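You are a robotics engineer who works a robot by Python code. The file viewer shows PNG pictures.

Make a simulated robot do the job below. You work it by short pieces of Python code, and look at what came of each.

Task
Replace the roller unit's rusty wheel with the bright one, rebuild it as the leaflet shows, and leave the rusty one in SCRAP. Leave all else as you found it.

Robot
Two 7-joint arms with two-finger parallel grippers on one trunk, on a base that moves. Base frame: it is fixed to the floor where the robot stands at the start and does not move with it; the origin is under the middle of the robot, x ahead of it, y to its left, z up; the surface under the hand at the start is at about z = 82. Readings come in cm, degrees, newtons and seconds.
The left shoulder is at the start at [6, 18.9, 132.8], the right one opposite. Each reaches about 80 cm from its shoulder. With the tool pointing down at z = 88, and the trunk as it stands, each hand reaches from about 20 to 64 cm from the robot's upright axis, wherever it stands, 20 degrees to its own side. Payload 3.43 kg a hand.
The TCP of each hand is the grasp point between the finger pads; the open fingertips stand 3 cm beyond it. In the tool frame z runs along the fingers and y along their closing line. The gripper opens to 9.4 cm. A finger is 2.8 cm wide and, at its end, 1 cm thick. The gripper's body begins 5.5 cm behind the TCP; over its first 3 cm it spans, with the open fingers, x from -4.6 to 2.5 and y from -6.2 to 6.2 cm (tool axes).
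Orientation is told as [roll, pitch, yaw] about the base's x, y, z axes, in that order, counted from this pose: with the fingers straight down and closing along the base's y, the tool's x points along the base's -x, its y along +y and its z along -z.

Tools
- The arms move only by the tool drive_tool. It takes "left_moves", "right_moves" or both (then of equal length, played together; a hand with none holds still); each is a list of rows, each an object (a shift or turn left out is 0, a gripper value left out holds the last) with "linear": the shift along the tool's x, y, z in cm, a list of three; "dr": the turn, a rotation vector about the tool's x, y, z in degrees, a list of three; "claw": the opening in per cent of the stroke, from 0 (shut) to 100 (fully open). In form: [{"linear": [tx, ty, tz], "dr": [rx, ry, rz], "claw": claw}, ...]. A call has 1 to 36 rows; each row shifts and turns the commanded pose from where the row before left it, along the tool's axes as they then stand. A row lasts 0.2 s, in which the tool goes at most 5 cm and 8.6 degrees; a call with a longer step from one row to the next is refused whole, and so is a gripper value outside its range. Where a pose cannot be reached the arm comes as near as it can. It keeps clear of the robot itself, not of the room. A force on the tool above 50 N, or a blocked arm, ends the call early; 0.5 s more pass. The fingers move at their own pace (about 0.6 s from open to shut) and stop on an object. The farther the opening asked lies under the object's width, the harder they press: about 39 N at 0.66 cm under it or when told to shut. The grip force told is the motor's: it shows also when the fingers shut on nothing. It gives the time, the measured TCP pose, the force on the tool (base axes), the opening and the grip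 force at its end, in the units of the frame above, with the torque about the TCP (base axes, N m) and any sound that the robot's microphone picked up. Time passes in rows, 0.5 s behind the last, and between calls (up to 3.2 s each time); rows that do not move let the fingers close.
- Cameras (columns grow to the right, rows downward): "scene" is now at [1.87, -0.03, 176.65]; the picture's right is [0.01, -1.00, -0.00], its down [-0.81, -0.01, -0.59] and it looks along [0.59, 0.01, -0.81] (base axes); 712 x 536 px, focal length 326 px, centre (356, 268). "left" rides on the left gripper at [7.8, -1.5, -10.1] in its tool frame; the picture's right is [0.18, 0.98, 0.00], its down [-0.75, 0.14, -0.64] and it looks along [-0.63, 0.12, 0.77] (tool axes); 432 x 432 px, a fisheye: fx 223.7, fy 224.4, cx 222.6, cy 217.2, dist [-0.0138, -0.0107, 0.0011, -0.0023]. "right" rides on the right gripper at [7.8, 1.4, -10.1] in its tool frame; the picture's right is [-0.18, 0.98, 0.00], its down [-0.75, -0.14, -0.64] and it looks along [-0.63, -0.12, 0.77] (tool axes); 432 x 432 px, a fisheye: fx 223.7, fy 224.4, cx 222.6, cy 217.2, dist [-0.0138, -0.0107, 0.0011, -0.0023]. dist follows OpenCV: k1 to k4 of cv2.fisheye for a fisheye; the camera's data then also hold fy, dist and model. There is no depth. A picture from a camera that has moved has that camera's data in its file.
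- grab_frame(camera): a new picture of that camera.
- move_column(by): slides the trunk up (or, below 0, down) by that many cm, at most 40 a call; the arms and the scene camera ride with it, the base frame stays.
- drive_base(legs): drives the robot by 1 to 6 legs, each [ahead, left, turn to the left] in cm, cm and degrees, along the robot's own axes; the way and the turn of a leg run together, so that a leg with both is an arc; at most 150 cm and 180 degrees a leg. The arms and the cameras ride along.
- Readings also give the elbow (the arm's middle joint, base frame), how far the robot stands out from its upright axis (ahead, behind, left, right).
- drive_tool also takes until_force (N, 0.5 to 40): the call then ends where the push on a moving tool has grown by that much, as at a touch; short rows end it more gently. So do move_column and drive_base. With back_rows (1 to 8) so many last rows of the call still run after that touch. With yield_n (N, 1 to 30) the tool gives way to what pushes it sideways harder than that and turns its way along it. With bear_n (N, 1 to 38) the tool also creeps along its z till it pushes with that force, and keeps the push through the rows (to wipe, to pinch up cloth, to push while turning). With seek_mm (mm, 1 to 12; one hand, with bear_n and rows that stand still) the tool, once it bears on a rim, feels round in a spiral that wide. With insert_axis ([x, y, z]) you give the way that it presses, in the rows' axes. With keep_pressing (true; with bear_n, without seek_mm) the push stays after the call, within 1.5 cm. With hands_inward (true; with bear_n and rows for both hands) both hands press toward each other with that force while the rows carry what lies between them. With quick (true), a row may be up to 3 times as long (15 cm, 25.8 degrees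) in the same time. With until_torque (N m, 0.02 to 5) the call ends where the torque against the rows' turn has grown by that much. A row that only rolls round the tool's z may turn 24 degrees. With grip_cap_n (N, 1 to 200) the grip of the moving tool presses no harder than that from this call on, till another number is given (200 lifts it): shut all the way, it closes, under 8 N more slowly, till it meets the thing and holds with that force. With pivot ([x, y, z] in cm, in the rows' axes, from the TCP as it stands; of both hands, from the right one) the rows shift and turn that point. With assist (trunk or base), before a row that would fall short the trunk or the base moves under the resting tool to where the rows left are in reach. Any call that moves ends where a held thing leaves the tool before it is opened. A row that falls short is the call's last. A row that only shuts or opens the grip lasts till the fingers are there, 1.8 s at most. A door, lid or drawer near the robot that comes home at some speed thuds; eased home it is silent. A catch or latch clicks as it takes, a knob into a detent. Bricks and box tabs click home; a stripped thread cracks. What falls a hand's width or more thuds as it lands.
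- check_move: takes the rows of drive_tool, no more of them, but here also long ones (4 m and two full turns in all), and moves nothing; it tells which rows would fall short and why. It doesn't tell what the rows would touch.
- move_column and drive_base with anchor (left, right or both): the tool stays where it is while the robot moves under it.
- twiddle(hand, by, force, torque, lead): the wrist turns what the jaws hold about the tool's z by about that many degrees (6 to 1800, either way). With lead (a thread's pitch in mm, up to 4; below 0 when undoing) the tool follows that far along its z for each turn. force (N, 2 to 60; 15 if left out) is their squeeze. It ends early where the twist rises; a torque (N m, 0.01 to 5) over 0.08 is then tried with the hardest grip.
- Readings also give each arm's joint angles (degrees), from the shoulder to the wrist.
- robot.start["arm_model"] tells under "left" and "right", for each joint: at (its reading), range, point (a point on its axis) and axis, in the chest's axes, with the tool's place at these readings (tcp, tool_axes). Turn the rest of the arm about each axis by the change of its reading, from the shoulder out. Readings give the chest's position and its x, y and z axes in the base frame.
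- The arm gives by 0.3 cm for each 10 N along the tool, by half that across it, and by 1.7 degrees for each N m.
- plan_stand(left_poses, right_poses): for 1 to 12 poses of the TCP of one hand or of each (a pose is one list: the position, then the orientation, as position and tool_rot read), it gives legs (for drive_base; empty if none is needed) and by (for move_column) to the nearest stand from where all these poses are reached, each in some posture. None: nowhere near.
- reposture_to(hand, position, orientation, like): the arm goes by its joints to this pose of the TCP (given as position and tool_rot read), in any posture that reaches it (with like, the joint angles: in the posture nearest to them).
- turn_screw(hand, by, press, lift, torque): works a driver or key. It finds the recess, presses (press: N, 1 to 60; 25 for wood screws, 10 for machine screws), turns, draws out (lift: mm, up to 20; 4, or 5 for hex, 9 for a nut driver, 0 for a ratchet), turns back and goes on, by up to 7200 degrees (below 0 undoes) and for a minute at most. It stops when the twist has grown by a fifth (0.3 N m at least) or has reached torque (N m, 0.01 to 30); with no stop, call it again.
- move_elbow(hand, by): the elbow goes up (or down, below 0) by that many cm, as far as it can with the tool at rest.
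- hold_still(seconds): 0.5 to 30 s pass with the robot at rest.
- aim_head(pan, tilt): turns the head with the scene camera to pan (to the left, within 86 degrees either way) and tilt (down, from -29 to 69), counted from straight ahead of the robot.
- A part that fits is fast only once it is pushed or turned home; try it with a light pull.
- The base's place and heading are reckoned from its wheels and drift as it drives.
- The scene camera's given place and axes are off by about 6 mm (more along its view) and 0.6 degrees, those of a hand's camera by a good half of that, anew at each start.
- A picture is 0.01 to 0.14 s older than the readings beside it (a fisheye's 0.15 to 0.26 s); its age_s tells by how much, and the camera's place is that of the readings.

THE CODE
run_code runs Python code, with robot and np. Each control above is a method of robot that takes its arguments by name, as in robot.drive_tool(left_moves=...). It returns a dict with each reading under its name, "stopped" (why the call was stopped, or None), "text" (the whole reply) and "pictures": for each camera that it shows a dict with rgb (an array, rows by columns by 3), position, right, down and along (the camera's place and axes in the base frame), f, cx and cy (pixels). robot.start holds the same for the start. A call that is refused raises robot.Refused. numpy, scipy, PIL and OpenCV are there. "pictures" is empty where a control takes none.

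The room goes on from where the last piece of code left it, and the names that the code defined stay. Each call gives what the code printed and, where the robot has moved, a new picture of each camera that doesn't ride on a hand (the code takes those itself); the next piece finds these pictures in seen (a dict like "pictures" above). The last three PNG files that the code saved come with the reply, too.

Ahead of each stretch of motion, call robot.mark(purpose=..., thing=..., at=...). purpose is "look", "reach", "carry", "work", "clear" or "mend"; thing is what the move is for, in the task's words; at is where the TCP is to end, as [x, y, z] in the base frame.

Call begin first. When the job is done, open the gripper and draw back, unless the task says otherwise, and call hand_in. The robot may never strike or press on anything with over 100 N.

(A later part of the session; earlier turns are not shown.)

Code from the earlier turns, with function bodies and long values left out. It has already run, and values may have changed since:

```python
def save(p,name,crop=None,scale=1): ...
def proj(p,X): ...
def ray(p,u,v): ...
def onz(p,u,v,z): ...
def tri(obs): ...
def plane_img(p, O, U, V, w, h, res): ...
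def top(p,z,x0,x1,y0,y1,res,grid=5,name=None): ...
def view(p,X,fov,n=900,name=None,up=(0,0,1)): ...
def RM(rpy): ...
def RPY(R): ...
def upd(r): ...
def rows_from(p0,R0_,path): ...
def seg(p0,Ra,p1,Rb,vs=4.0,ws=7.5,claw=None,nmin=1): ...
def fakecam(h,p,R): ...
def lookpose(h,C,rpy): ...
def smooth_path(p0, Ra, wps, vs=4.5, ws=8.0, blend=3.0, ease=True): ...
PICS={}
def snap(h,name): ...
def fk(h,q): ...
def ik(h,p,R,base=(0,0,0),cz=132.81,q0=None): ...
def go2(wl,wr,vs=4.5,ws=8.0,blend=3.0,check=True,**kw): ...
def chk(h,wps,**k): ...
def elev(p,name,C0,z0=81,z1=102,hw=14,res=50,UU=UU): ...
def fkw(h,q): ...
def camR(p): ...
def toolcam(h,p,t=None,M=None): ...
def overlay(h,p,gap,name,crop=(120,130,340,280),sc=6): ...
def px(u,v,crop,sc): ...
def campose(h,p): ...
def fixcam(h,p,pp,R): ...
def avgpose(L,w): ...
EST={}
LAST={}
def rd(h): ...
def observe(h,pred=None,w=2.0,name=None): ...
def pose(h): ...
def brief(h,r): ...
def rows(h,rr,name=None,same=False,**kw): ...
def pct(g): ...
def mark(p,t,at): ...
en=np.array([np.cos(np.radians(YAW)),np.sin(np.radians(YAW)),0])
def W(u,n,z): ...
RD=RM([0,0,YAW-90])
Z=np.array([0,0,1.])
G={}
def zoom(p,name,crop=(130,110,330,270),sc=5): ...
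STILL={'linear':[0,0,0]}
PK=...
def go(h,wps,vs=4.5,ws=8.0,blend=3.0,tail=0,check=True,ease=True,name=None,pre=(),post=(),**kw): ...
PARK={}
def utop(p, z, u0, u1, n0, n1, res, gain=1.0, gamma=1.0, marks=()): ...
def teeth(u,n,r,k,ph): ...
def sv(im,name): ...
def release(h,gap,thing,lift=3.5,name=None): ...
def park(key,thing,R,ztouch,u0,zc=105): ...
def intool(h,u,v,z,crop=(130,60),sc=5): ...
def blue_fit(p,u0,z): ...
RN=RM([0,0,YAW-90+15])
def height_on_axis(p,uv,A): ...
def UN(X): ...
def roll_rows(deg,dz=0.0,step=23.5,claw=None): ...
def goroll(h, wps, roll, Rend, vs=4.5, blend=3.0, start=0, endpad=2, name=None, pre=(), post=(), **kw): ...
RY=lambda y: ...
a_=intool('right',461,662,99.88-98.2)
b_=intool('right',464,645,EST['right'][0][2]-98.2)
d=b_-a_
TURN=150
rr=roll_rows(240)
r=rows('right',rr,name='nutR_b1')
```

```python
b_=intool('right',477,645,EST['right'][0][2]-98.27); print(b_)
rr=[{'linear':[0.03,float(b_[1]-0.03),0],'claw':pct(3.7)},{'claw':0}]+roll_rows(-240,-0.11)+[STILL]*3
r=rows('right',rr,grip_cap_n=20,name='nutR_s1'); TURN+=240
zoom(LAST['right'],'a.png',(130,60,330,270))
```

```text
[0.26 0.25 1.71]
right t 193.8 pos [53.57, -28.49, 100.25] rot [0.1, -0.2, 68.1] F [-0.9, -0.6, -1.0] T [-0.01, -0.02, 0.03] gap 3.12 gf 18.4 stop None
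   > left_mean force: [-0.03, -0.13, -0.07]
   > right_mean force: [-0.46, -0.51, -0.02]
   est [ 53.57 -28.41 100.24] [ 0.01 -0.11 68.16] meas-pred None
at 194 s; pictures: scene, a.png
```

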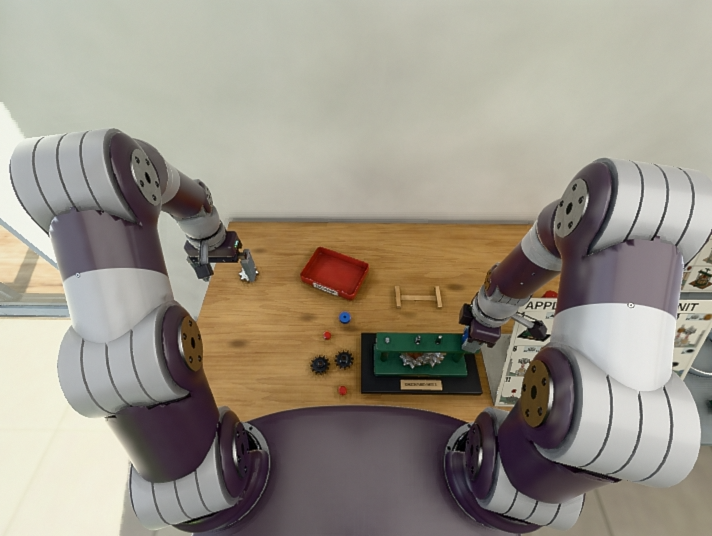

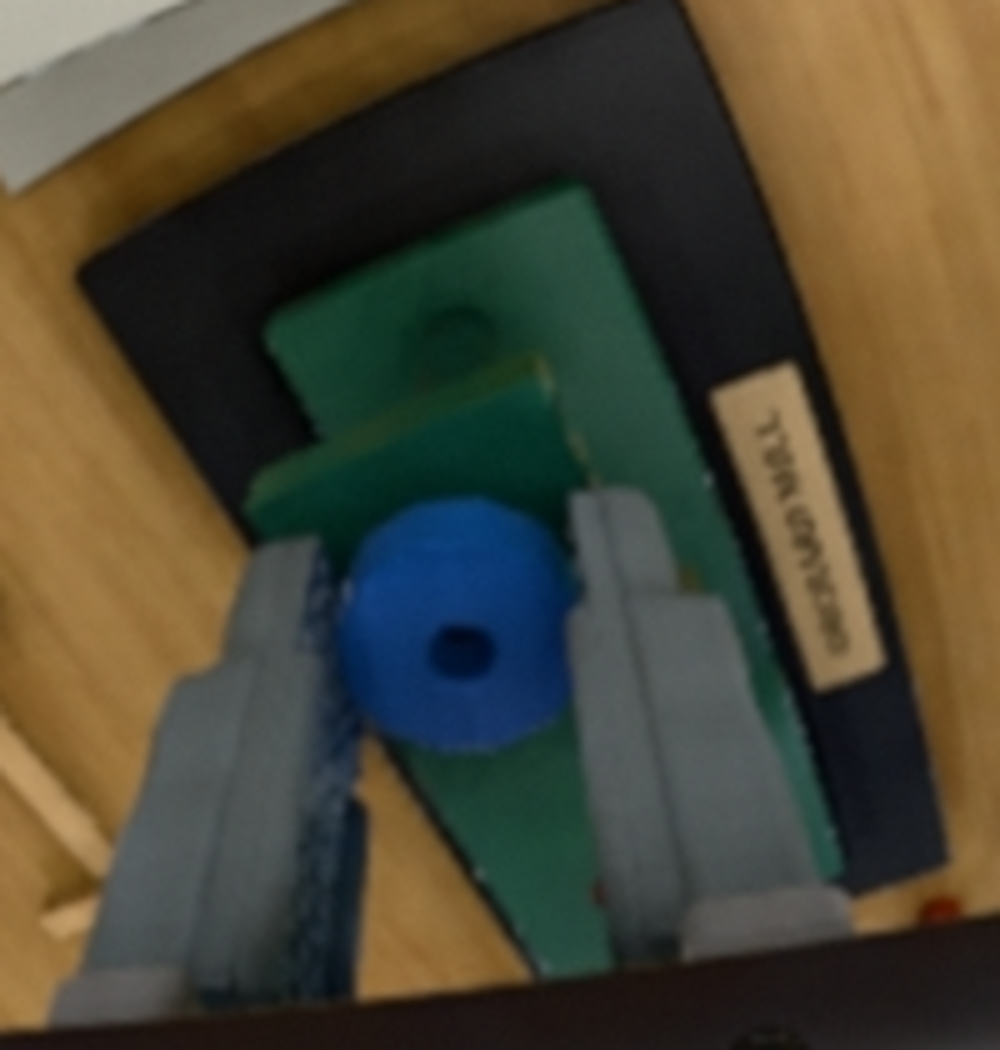

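```python
for i in range(3):
    rr=[{'claw':pct(4.0)}]+roll_rows(240)+[{'claw':0}]+roll_rows(-240,-0.11)+[STILL]*2
    r=rows('right',rr,grip_cap_n=20,name='nutR_s%d'%(i+2)); TURN+=240
    assert r['stopped'] is None and np.linalg.norm(r['right_ft_force'])<9 and r['right_finger_gap']>2.7
print(TURN)
zoom(LAST['right'],'a.png',(130,60,330,270))
```

```text
right t 200.6 pos [53.43, -28.44, 100.25] rot [0.0, 0.3, 68.2] F [-0.5, 0.1, -1.3] T [0.07, 0.0, 0.02] gap 3.07 gf 18.3 stop None
   > left_mean force: [0.22, -0.12, -0.35]
   > right_mean force: [-0.35, -1.03, -0.37]
   est [ 53.49 -28.39 100.27] [-0.04  0.36 68.18] meas-pred None
right t 207.6 pos [53.39, -28.47, 100.5] rot [0.1, 0.0, 68.4] F [0.3, -0.5, -0.4] T [0.01, -0.03, 0.02] gap 2.89 gf 17.5 stop None
   > left_mean force: [0.37, 0.26, 0.21]
   > right_mean force: [0.1, -0.21, 0.09]
   est [ 53.45 -28.34 100.51] [ 0.11 -0.07 68.4 ] meas-pred None
right t 214.4 pos [53.42, -28.4, 100.66] rot [0.1, -0.2, 68.0] F [-0.3, -0.2, 0.0] T [0.0, -0.06, -0.03] gap 3.11 gf 17.2 stop None
   > left_mean force: [0.0, -0.05, -0.07]
   > right_mean force: [-0.14, -0.38, -0.02]
   est [ 53.42 -28.44 100.64] [ 0.11 -0.08 68.08] meas-pred None
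1110
at 214 s; pictures: scene, a.png
```

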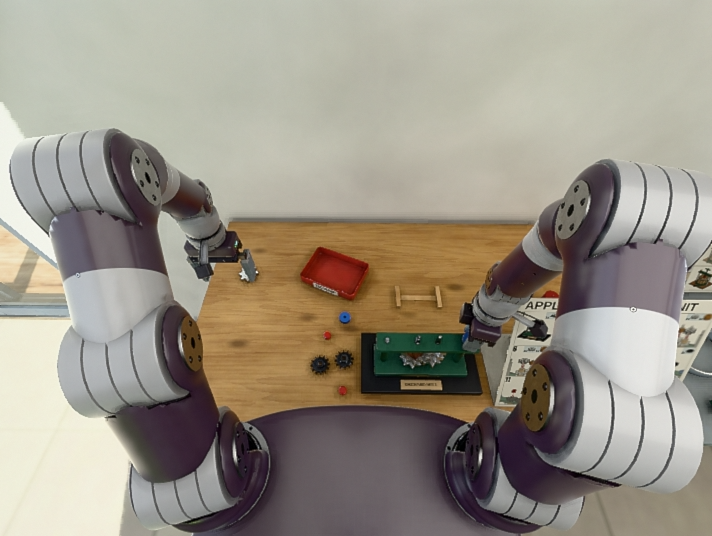

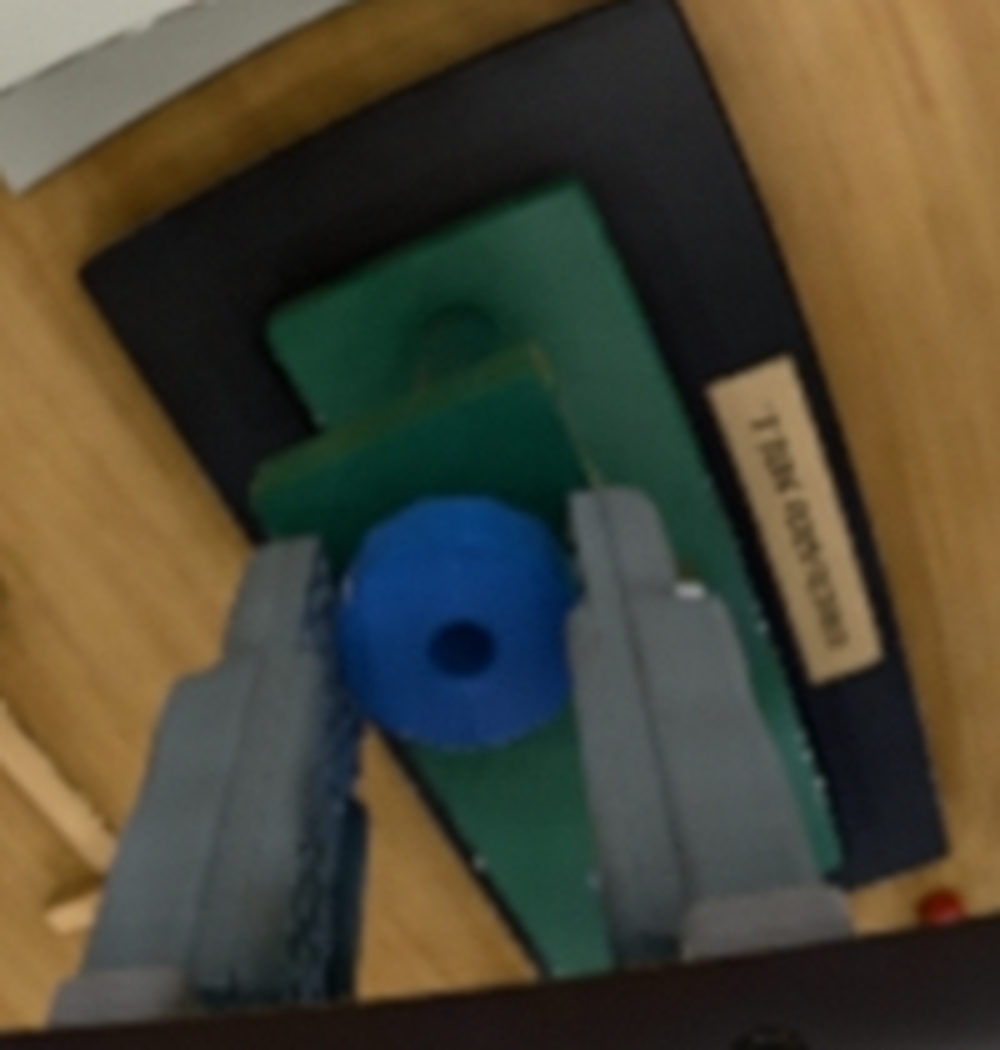

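```python
for i in range(2):
    rr=[{'claw':pct(4.0)}]+roll_rows(240,0.04)+[{'claw':0}]+roll_rows(-240,-0.11)+[STILL]*2
    r=rows('right',rr,grip_cap_n=20,name='nutR_s%d'%(i+5)); TURN+=240
    assert r['stopped'] is None and np.linalg.norm(r['right_ft_force'])<9 and r['right_finger_gap']>2.7
G['nutR_top']=EST['right']
zoom(LAST['right'],'a.png',(130,60,330,270))
r=go('right',[(EST['right'][0]+2.0*Z,EST['right'][1],None,0.25)],until_force=5,ease=False,name='nutR_up')
zoom(LAST['right'],'b.png',(130,60,330,270))
```

```text
right t 221.2 pos [53.43, -28.36, 100.71] rot [0.0, -0.1, 68.3] F [-0.7, -0.3, -3.2] T [-0.01, -0.02, 0.01] gap 3.09 gf 17.4 stop None
   > left_mean force: [-0.29, 0.08, -0.29]
   > right_mean force: [-0.27, 0.75, -2.42]
   est [ 53.49 -28.3  100.7 ] [ 0.06 -0.03 68.24] meas-pred None
right t 228.0 pos [53.49, -28.42, 100.97] rot [0.2, 0.3, 68.3] F [-0.2, 0.1, 0.5] T [-0.04, 0.01, -0.04] gap 2.9 gf 18.4 stop None
   > left_mean force: [0.25, 0.06, 0.13]
   > right_mean force: [-0.42, -0.11, -0.06]
   est [ 53.53 -28.32 100.99] [ 0.17  0.25 68.27] meas-pred None
right t 230.0 pos [53.55, -28.4, 102.87] rot [0.1, 0.1, 68.1] F [-0.2, 0.2, -0.5] T [0.01, 0.0, 0.01] gap 2.9 gf 18.9 stop None
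   est [ 53.53 -28.33 102.93] [ 0.12  0.21 68.2 ] meas-pred [-0.01 -0.03 -0.12]
at 230 s; pictures: scene, a.png, b.png
```

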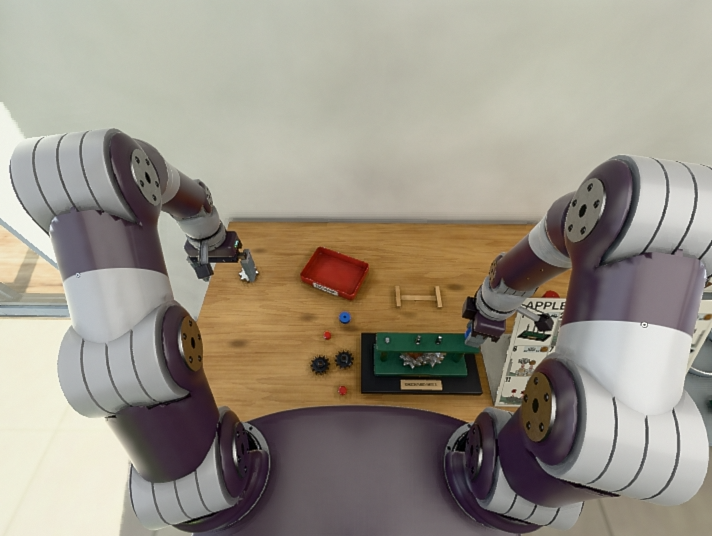

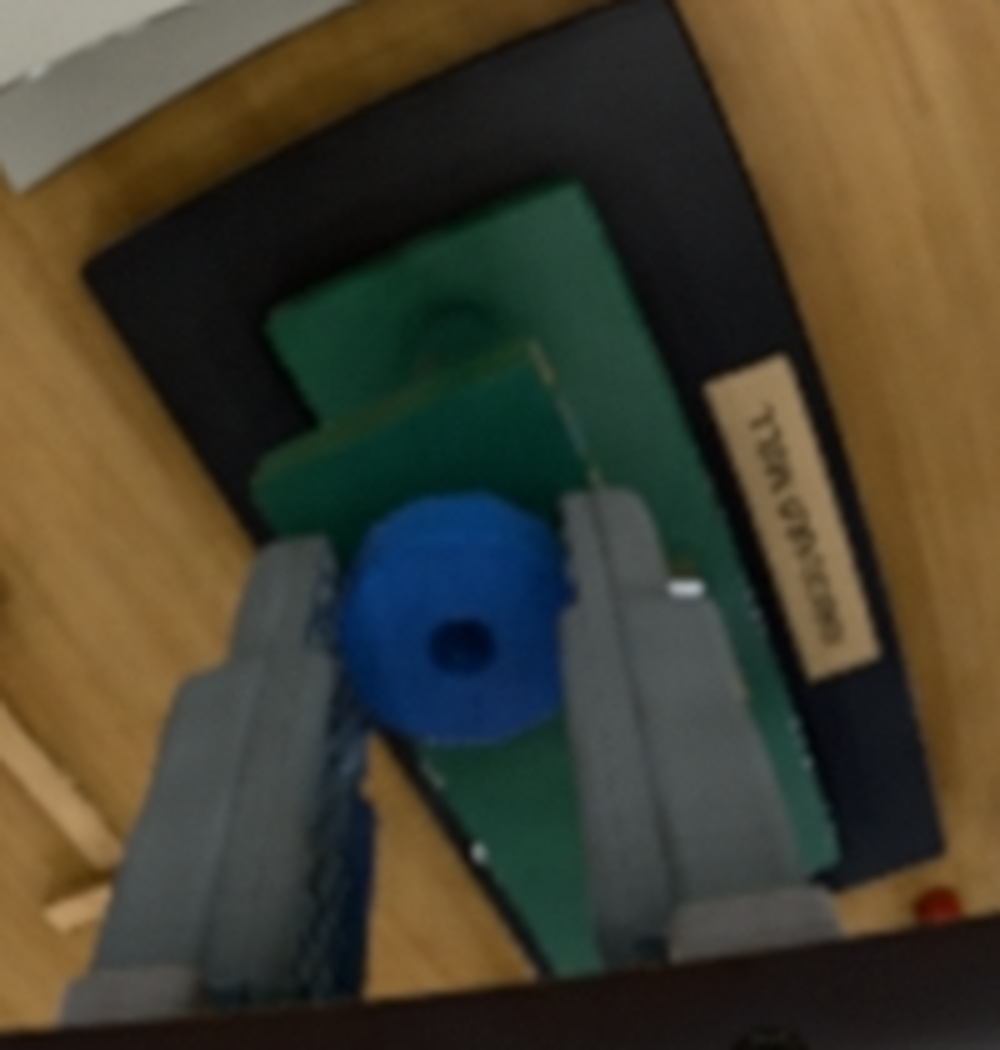

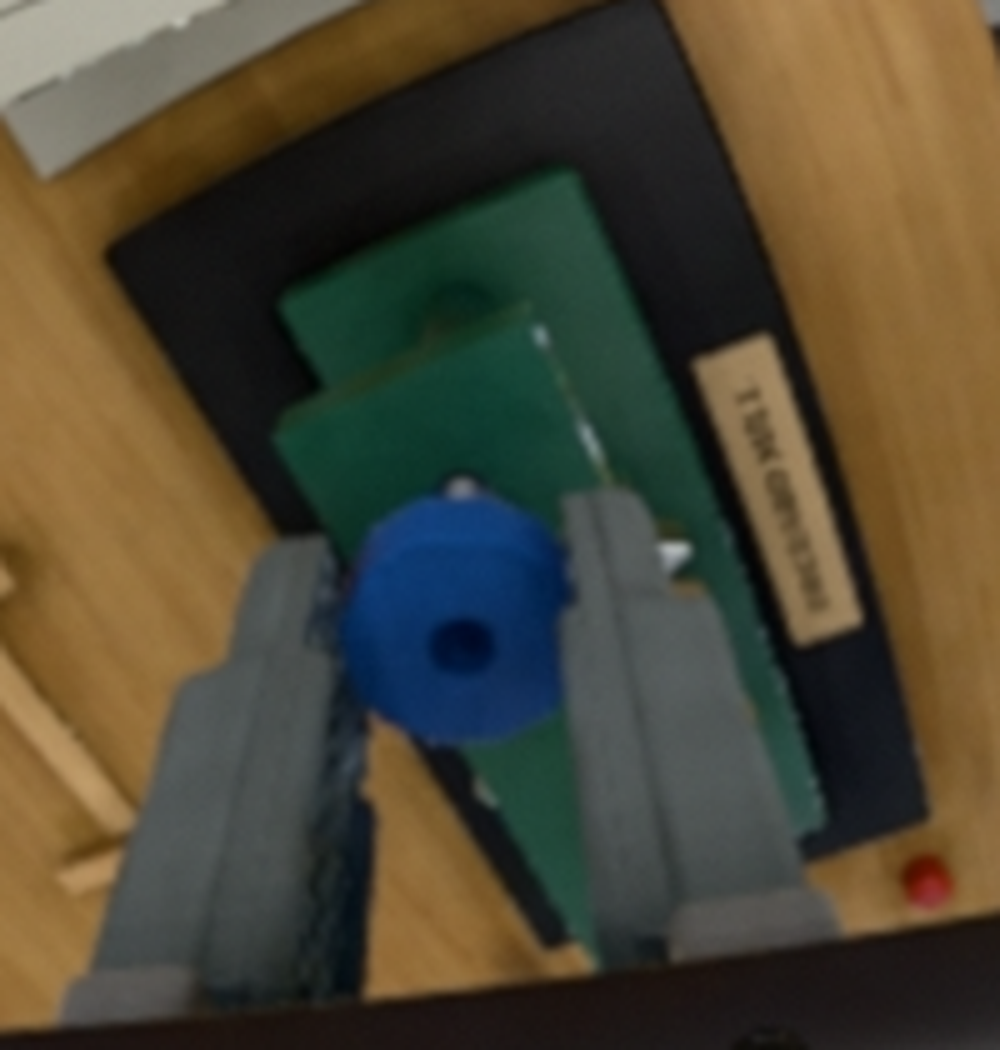

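```python
u,n=PK['nutR']
mark('carry','right blue nut',W(u,n,85.6))
r=go('right',[(W(-8,0,105),RY(55)),(W(13,-2,104.5),RY(-40)),(W(u,n,96),RY(-80)),(W(u,n,86.3),RD,None,3.5)],blend=4,ws=8.4)
r=go('right',[(W(u,n,84.6),RD,None,0.2)],until_force=2.5,ease=False,name='nutR_down')
PARK['nutR']=EST['right']
zoom(LAST['right'],'a.png',(130,60,330,270))
for k in('r107','gearL_pre'):
    sv(utop(PICS[k],83.5,-11,11,13,26,50),{'r107':'b.png','gearL_pre':'c.png'}[k])
```

```text
right t 234.8 pos [48.37, 7.2, 86.15] rot [0.0, 0.1, -96.9] F [0.3, 0.2, 0.0] T [0.02, 0.0, 0.0] gap 2.9 gf 18.6 stop None
   est [48.29  7.22 86.22] [ -0.03   0.06 -96.91] meas-pred [ 0.22  0.06 -0.16]
right t 236.2 pos [48.38, 7.19, 85.73] rot [-0.1, 0.1, -96.9] F [0.4, -0.1, -0.5] T [0.01, -0.02, 0.01] gap 2.9 gf 19.0 stop stopped in row 5 (right hand): the force on the tool changed by as much as was asked; the commanded pose now lies on the row's line, as far along as the tool got
   > stopped in row 5 (right hand): the force on the tool changed by as much as was asked; the commanded pose now lies on the row's line, as far along as the tool got
   est [48.37  7.15 85.73] [ -0.     0.11 -96.88] meas-pred None
at 236 s; pictures: scene, a.png, b.png, c.png
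```

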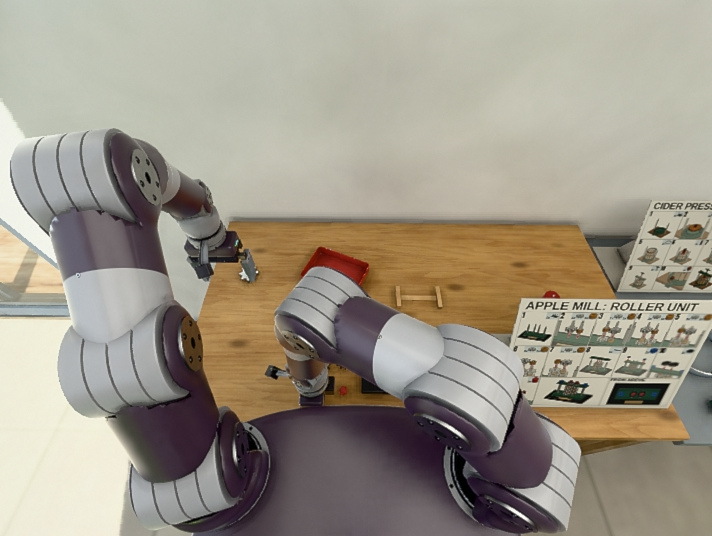

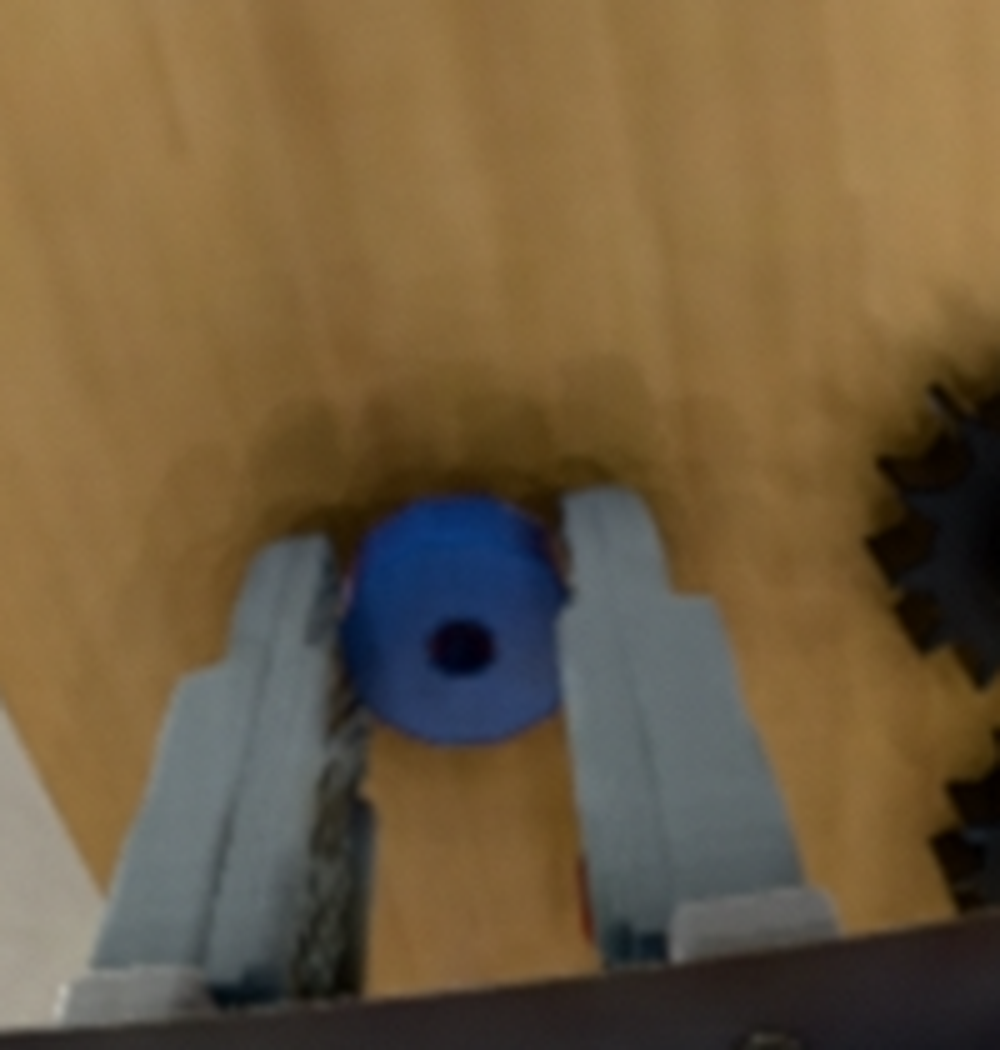

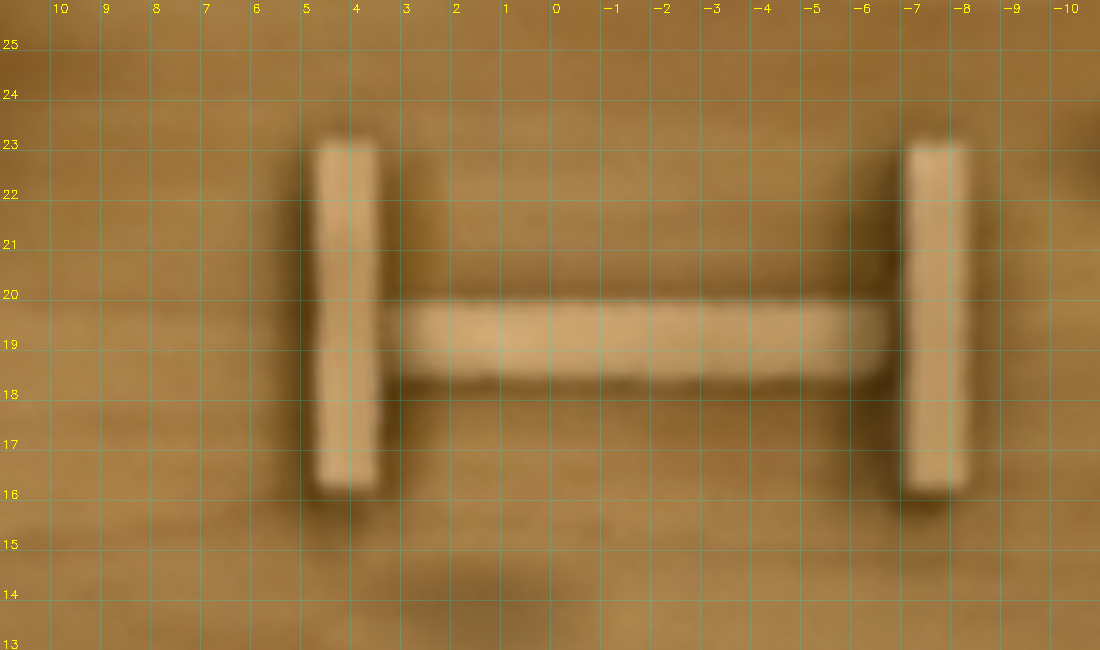

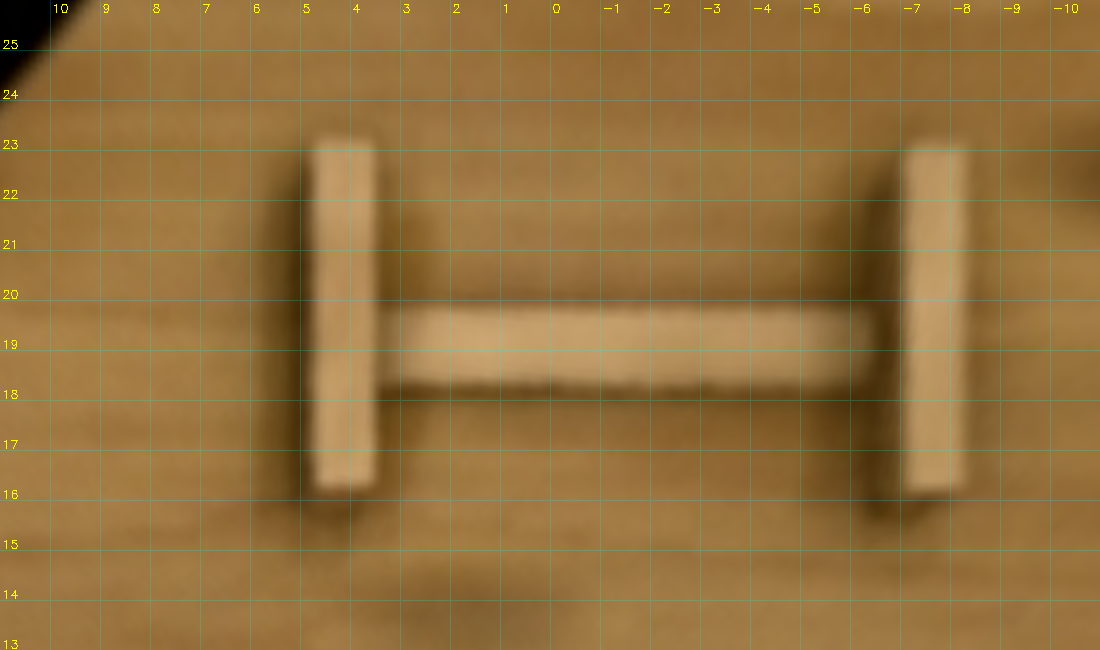

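```python
release('right',4.6,'right blue nut',name='nutR_left')
G['bridge']=W(0,-0.02,98.5)
mark('reach','bridge',G['bridge'])
r=go('right',[(W(u-2,n+1,97),RD,pct(5.8)),(W(14,-3,104.3),RD),(W(0,0,104.8),RD),(G['bridge'],RD,None,1.8)],blend=3,name='bridge_pre')
zoom(LAST['right'],'a.png',(130,20,330,270),4); sv(utop(LAST['right'],96.5,-6,12,-3.5,3.5,70),'b.png')
```

```text
right t 237.7 pos [48.29, 7.15, 89.15] rot [0.4, 0.1, -96.7] F [0.3, -0.4, 0.0] T [-0.01, 0.0, -0.02] gap 4.6 gf 0.0 stop None
   est [48.33  7.17 89.2 ] [  0.22   0.09 -96.79] meas-pred [-0.08  0.02 -0.06]
right t 240.7 pos [54.36, -19.29, 98.62] rot [0.0, 0.0, -97.3] F [-0.2, 0.5, 0.6] T [-0.02, 0.03, 0.01] gap 5.79 gf 0.1 stop None
   est [ 54.46 -19.26  98.54] [  0.01  -0.02 -97.09] meas-pred [-0.14  0.01  0.07]
at 241 s; pictures: scene, a.png, b.png
```

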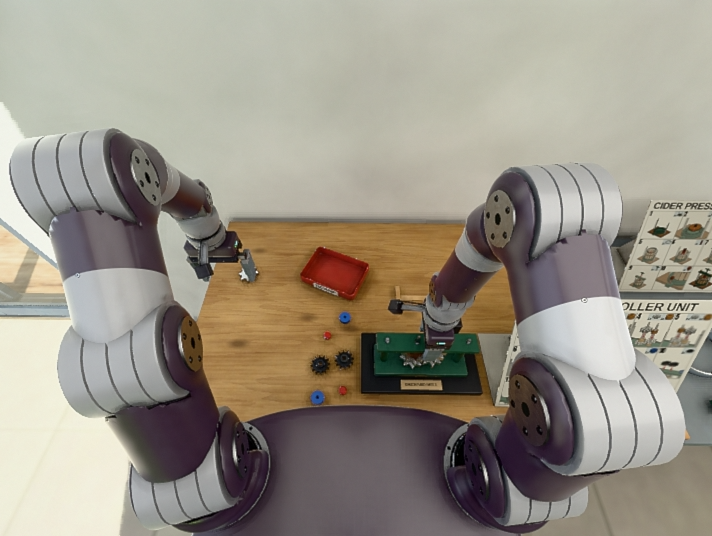

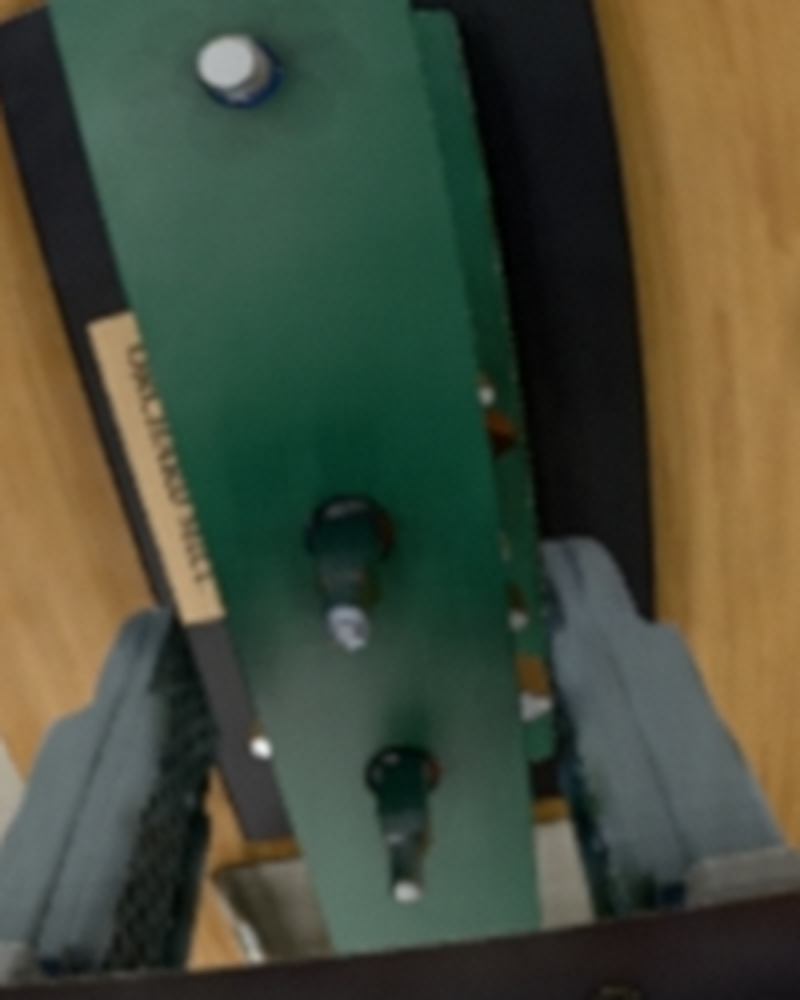

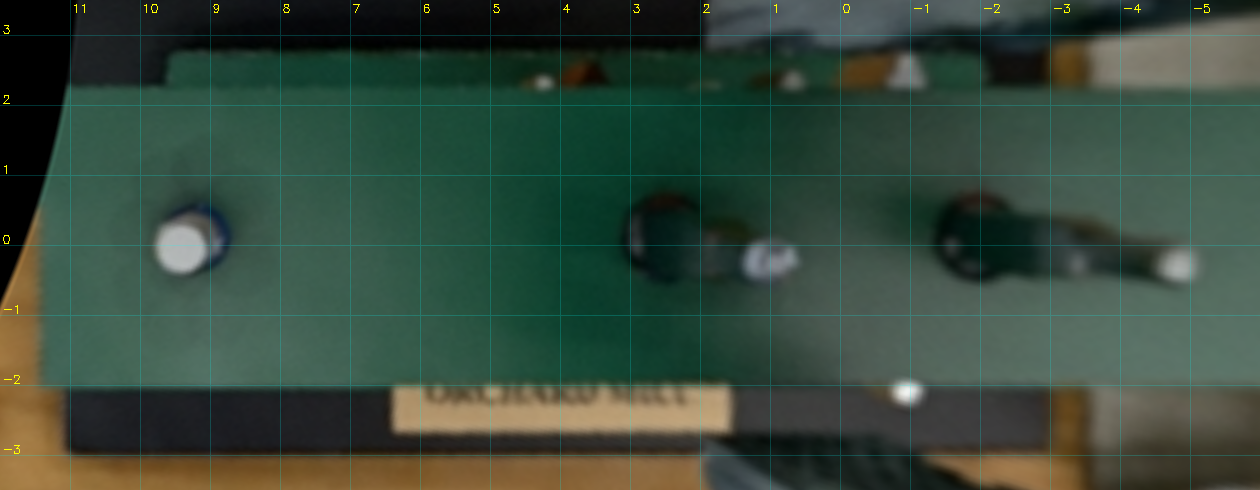

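```python
r=go('right',[(EST['right'][0]+0.18*en,RD,pct(5.0))],post=[{'claw':0},STILL,STILL],grip_cap_n=200,name='bridge_grip')
G['bridge_m']=EST['right']
zoom(LAST['right'],'a.png',(130,20,330,270),4)
assert 3.9<r['right_finger_gap']<4.4 and np.linalg.norm(r['right_ft_force'])<8
mark('work','bridge',G['bridge']+5.5*Z)
r=go('right',[(EST['right'][0]+5.5*Z,EST['right'][1],None,0.5)],until_force=16,ease=False,name='bridge_up',tail=2)
zoom(LAST['right'],'b.png',(130,20,330,270),4); view(snap('scene','s'),[55,-19,97],26,900,'c.png');
```

```text
right t 241.9 pos [54.54, -19.3, 98.62] rot [-0.1, -0.2, -96.9] F [-1.0, 1.4, 3.2] T [0.28, 0.06, 0.09] gap 4.34 gf 39.1 stop None
   > left_mean force: [0.06, 0.04, -0.1]
   > right_mean force: [-0.49, -0.02, 2.82]
   est [ 54.57 -19.28  98.61] [ -0.05  -0.09 -96.9 ] meas-pred [-0.13 -0.    0.16]
right t 244.6 pos [54.58, -19.33, 104.01] rot [0.0, -0.2, -97.0] F [0.1, 0.6, -3.5] T [0.0, 0.04, -0.02] gap 4.35 gf 38.9 stop None
   > left_mean force: [-0.55, -0.01, -0.32]
   > right_mean force: [-0.88, 0.15, -2.77]
   est [ 54.57 -19.28 104.05] [ -0.03  -0.1  -96.94] meas-pred [-0.    0.   -0.12]
at 245 s; pictures: scene, a.png, b.png, c.png
```

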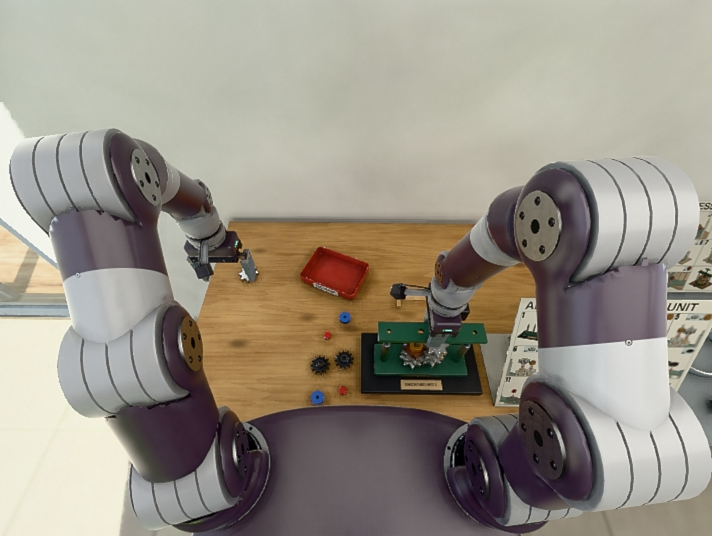

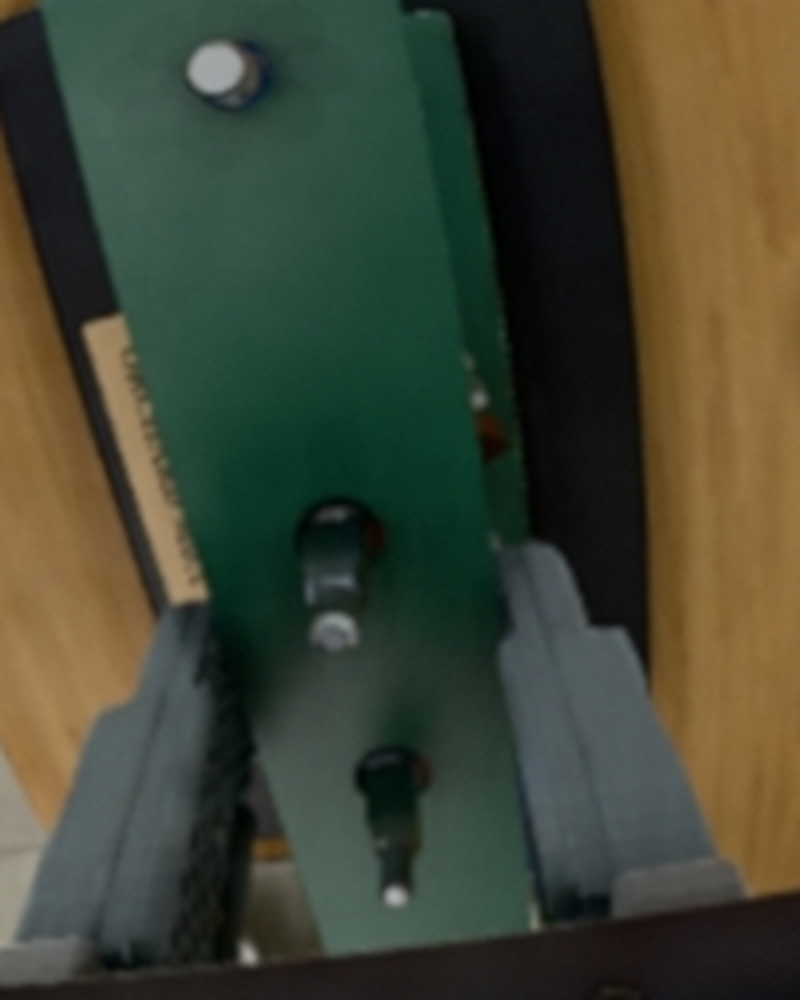

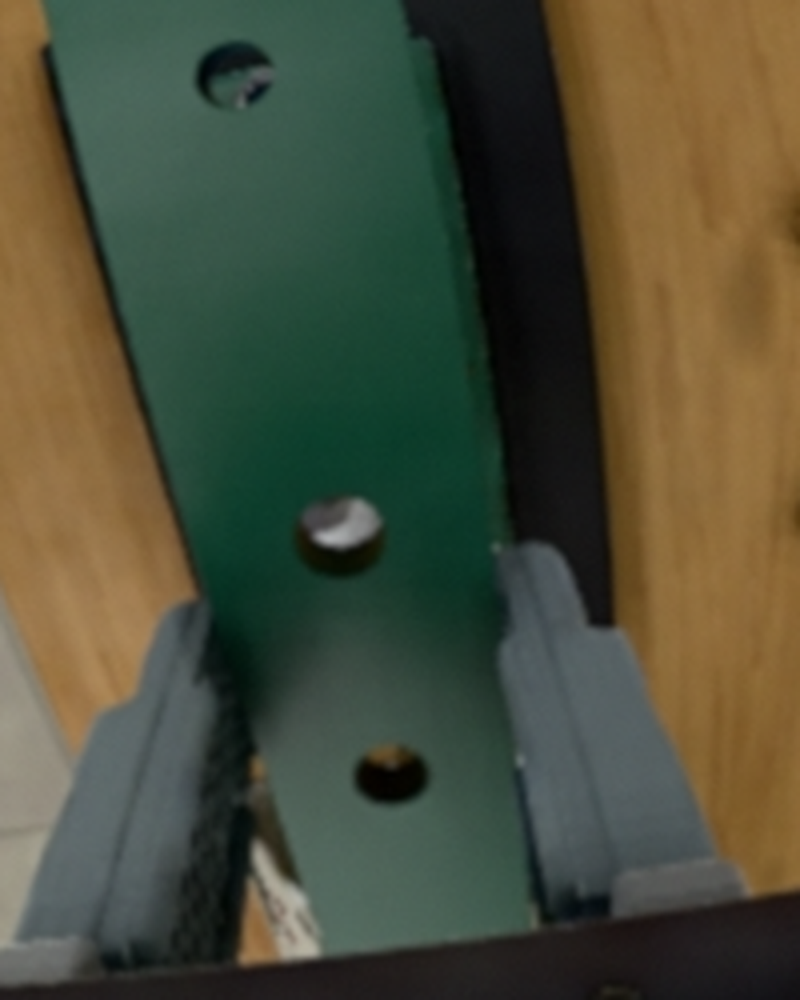

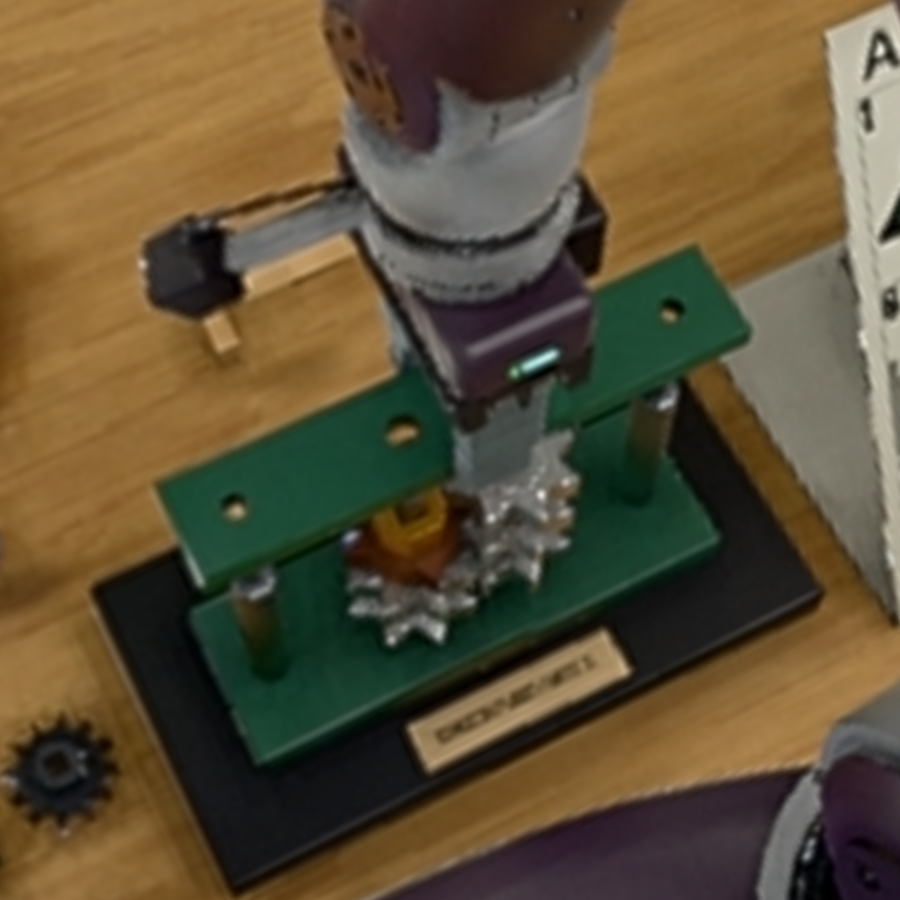

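```python
PK['bridge']=(-1.8,19.7); u,n=PK['bridge']
mark('carry','bridge',W(u,n,86.8))
r=go('right',[(W(-0.2,2,104.8),RD),(W(-1.3,13,103),RD),(W(u,n,95),RD),(W(u,n,88.0),RD,None,3.0)],blend=4,vs=4)
r=go('right',[(W(u,n,86),RD,None,0.25)],until_force=4,ease=False,name='bridge_down')
PARK['bridge']=EST['right']
zoom(LAST['right'],'a.png',(130,20,330,270),4); s=snap('scene','s7'); view(s,[55,-19,92],20,1000,'b.png'); view(s,[74,-23,85],22,800,'c.png');
```

```text
right t 247.0 pos [73.91, -23.62, 88.09] rot [0.0, -0.2, -97.0] F [-0.4, 0.5, -2.9] T [-0.02, 0.02, -0.01] gap 4.35 gf 39.2 stop None
   est [ 73.87 -23.5   88.03] [  0.    -0.07 -96.92] meas-pred [-0.04 -0.16  0.06]
right t 249.1 pos [73.88, -23.27, 86.83] rot [0.0, -0.2, -97.0] F [1.2, -1.0, -3.0] T [0.02, -0.03, 0.0] gap 4.35 gf 38.6 stop stopped in row 8 (right hand): the force on the tool changed by as much as was asked; the commanded pose now lies on the row's line, as far along as the tool got
   > stopped in row 8 (right hand): the force on the tool changed by as much as was asked; the commanded pose now lies on the row's line, as far along as the tool got
   est [ 73.85 -23.27  86.79] [ -0.06  -0.15 -97.01] meas-pred None
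at 249 s; pictures: scene, a.png, b.png, c.png
```

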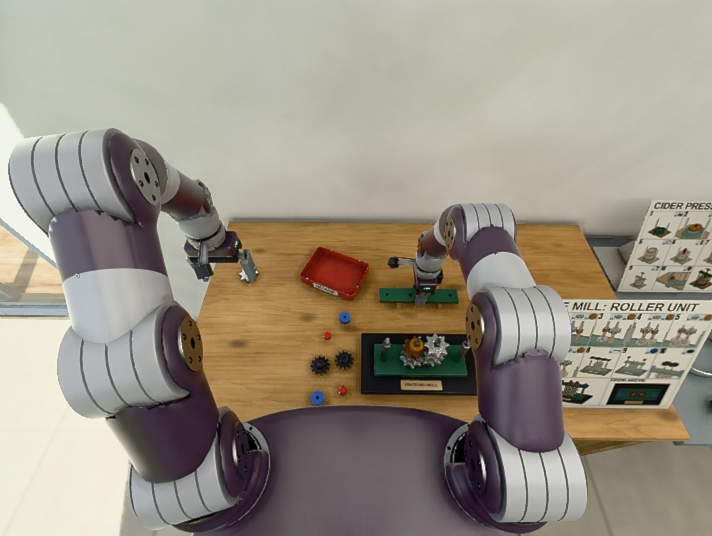

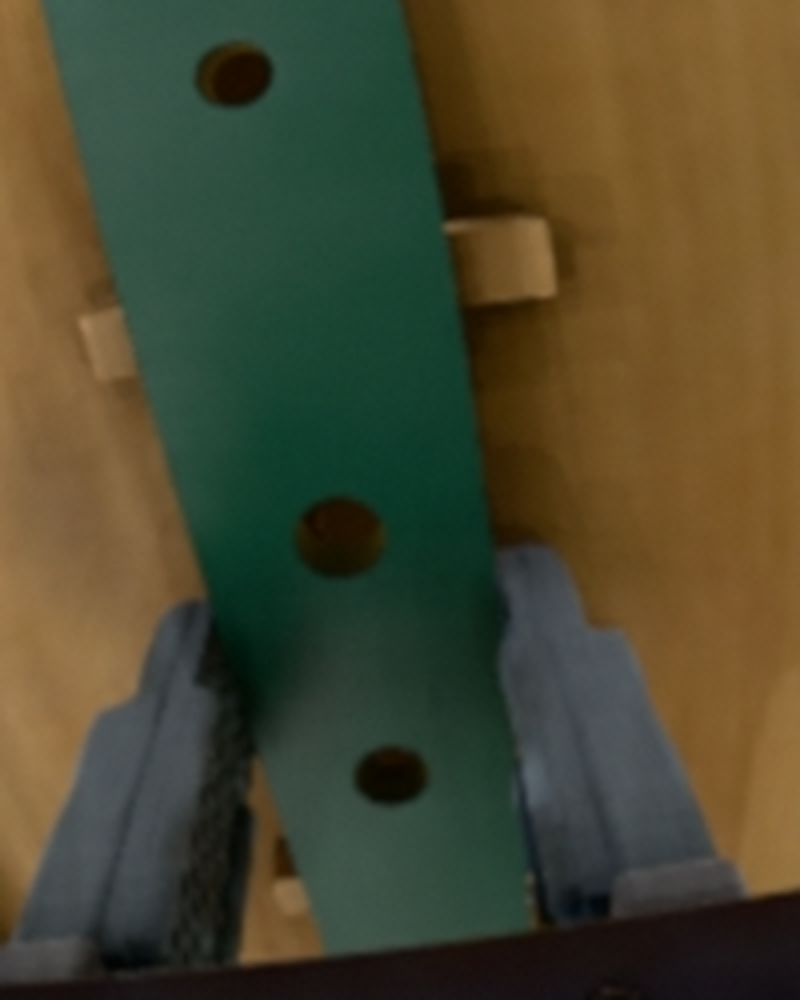

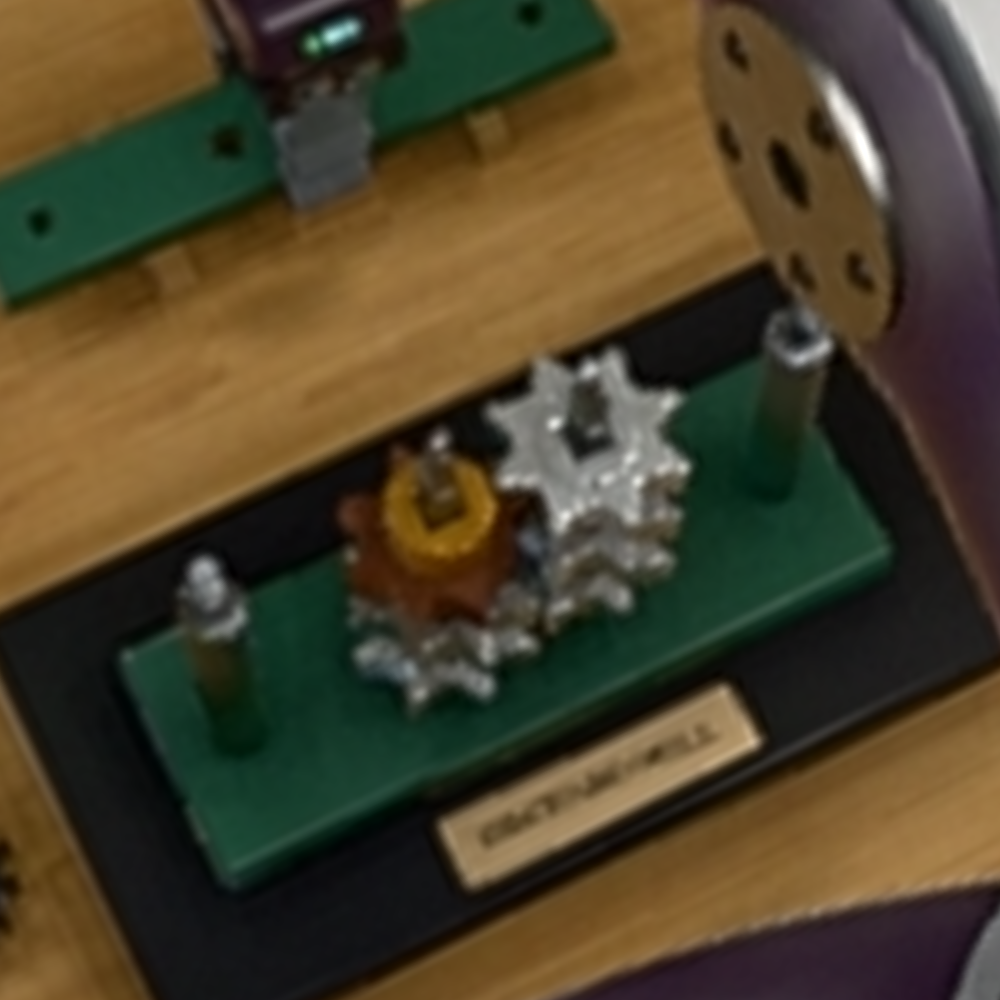

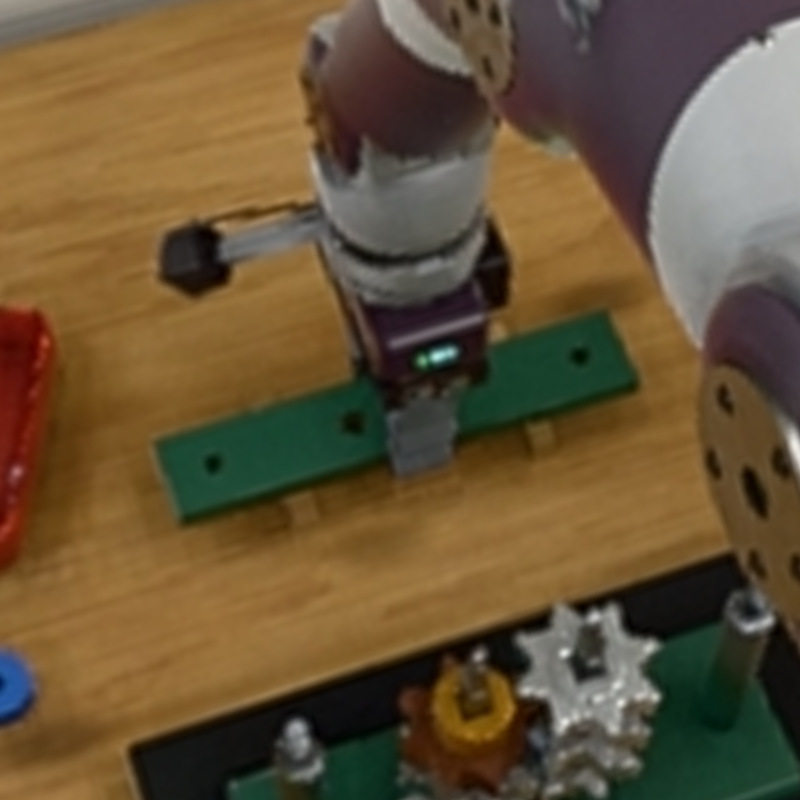

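```python
release('right',5.8,'bridge',name='bridge_left')
zoom(LAST['right'],'a.png',(130,20,330,270),4)
G['spacer']=W(2.27,0.03,96.85)
mark('reach','spacer over the rusty wheel',G['spacer'])
r=go('right',[(W(u,n-1,97),RD,pct(4.8)),(W(1,8,104.3),RD),(W(2.27,0.03,104.3),RD),(W(2.27,0.03,100.5),RD,None,2.5)],blend=2.5,name='spacer_hover')
zoom(LAST['right'],'b.png',(130,60,330,270)); sv(utop(LAST['right'],94.8,-6,7,-4,4,90,marks=teeth(-2.25,0,3,8,0)+[(2.25,0)]),'c.png')
```

```text
right t 250.4 pos [73.88, -23.43, 90.14] rot [0.0, -0.2, -97.0] F [0.3, 0.1, -0.8] T [0.02, -0.02, 0.01] gap 5.74 gf 0.1 stop None
   est [ 73.86 -23.33  90.23] [ -0.02  -0.18 -97.02] meas-pred [ 0.02 -0.11 -0.12]
right t 252.6 pos [54.84, -17.19, 100.36] rot [0.0, 0.3, -97.0] F [0.3, -0.2, 0.1] T [0.0, 0.01, -0.01] gap 4.74 gf 0.2 stop None
   est [ 54.85 -17.1  100.45] [ -0.01   0.15 -96.95] meas-pred [ 0.   -0.15 -0.1 ]
at 253 s; pictures: scene, a.png, b.png, c.png
```

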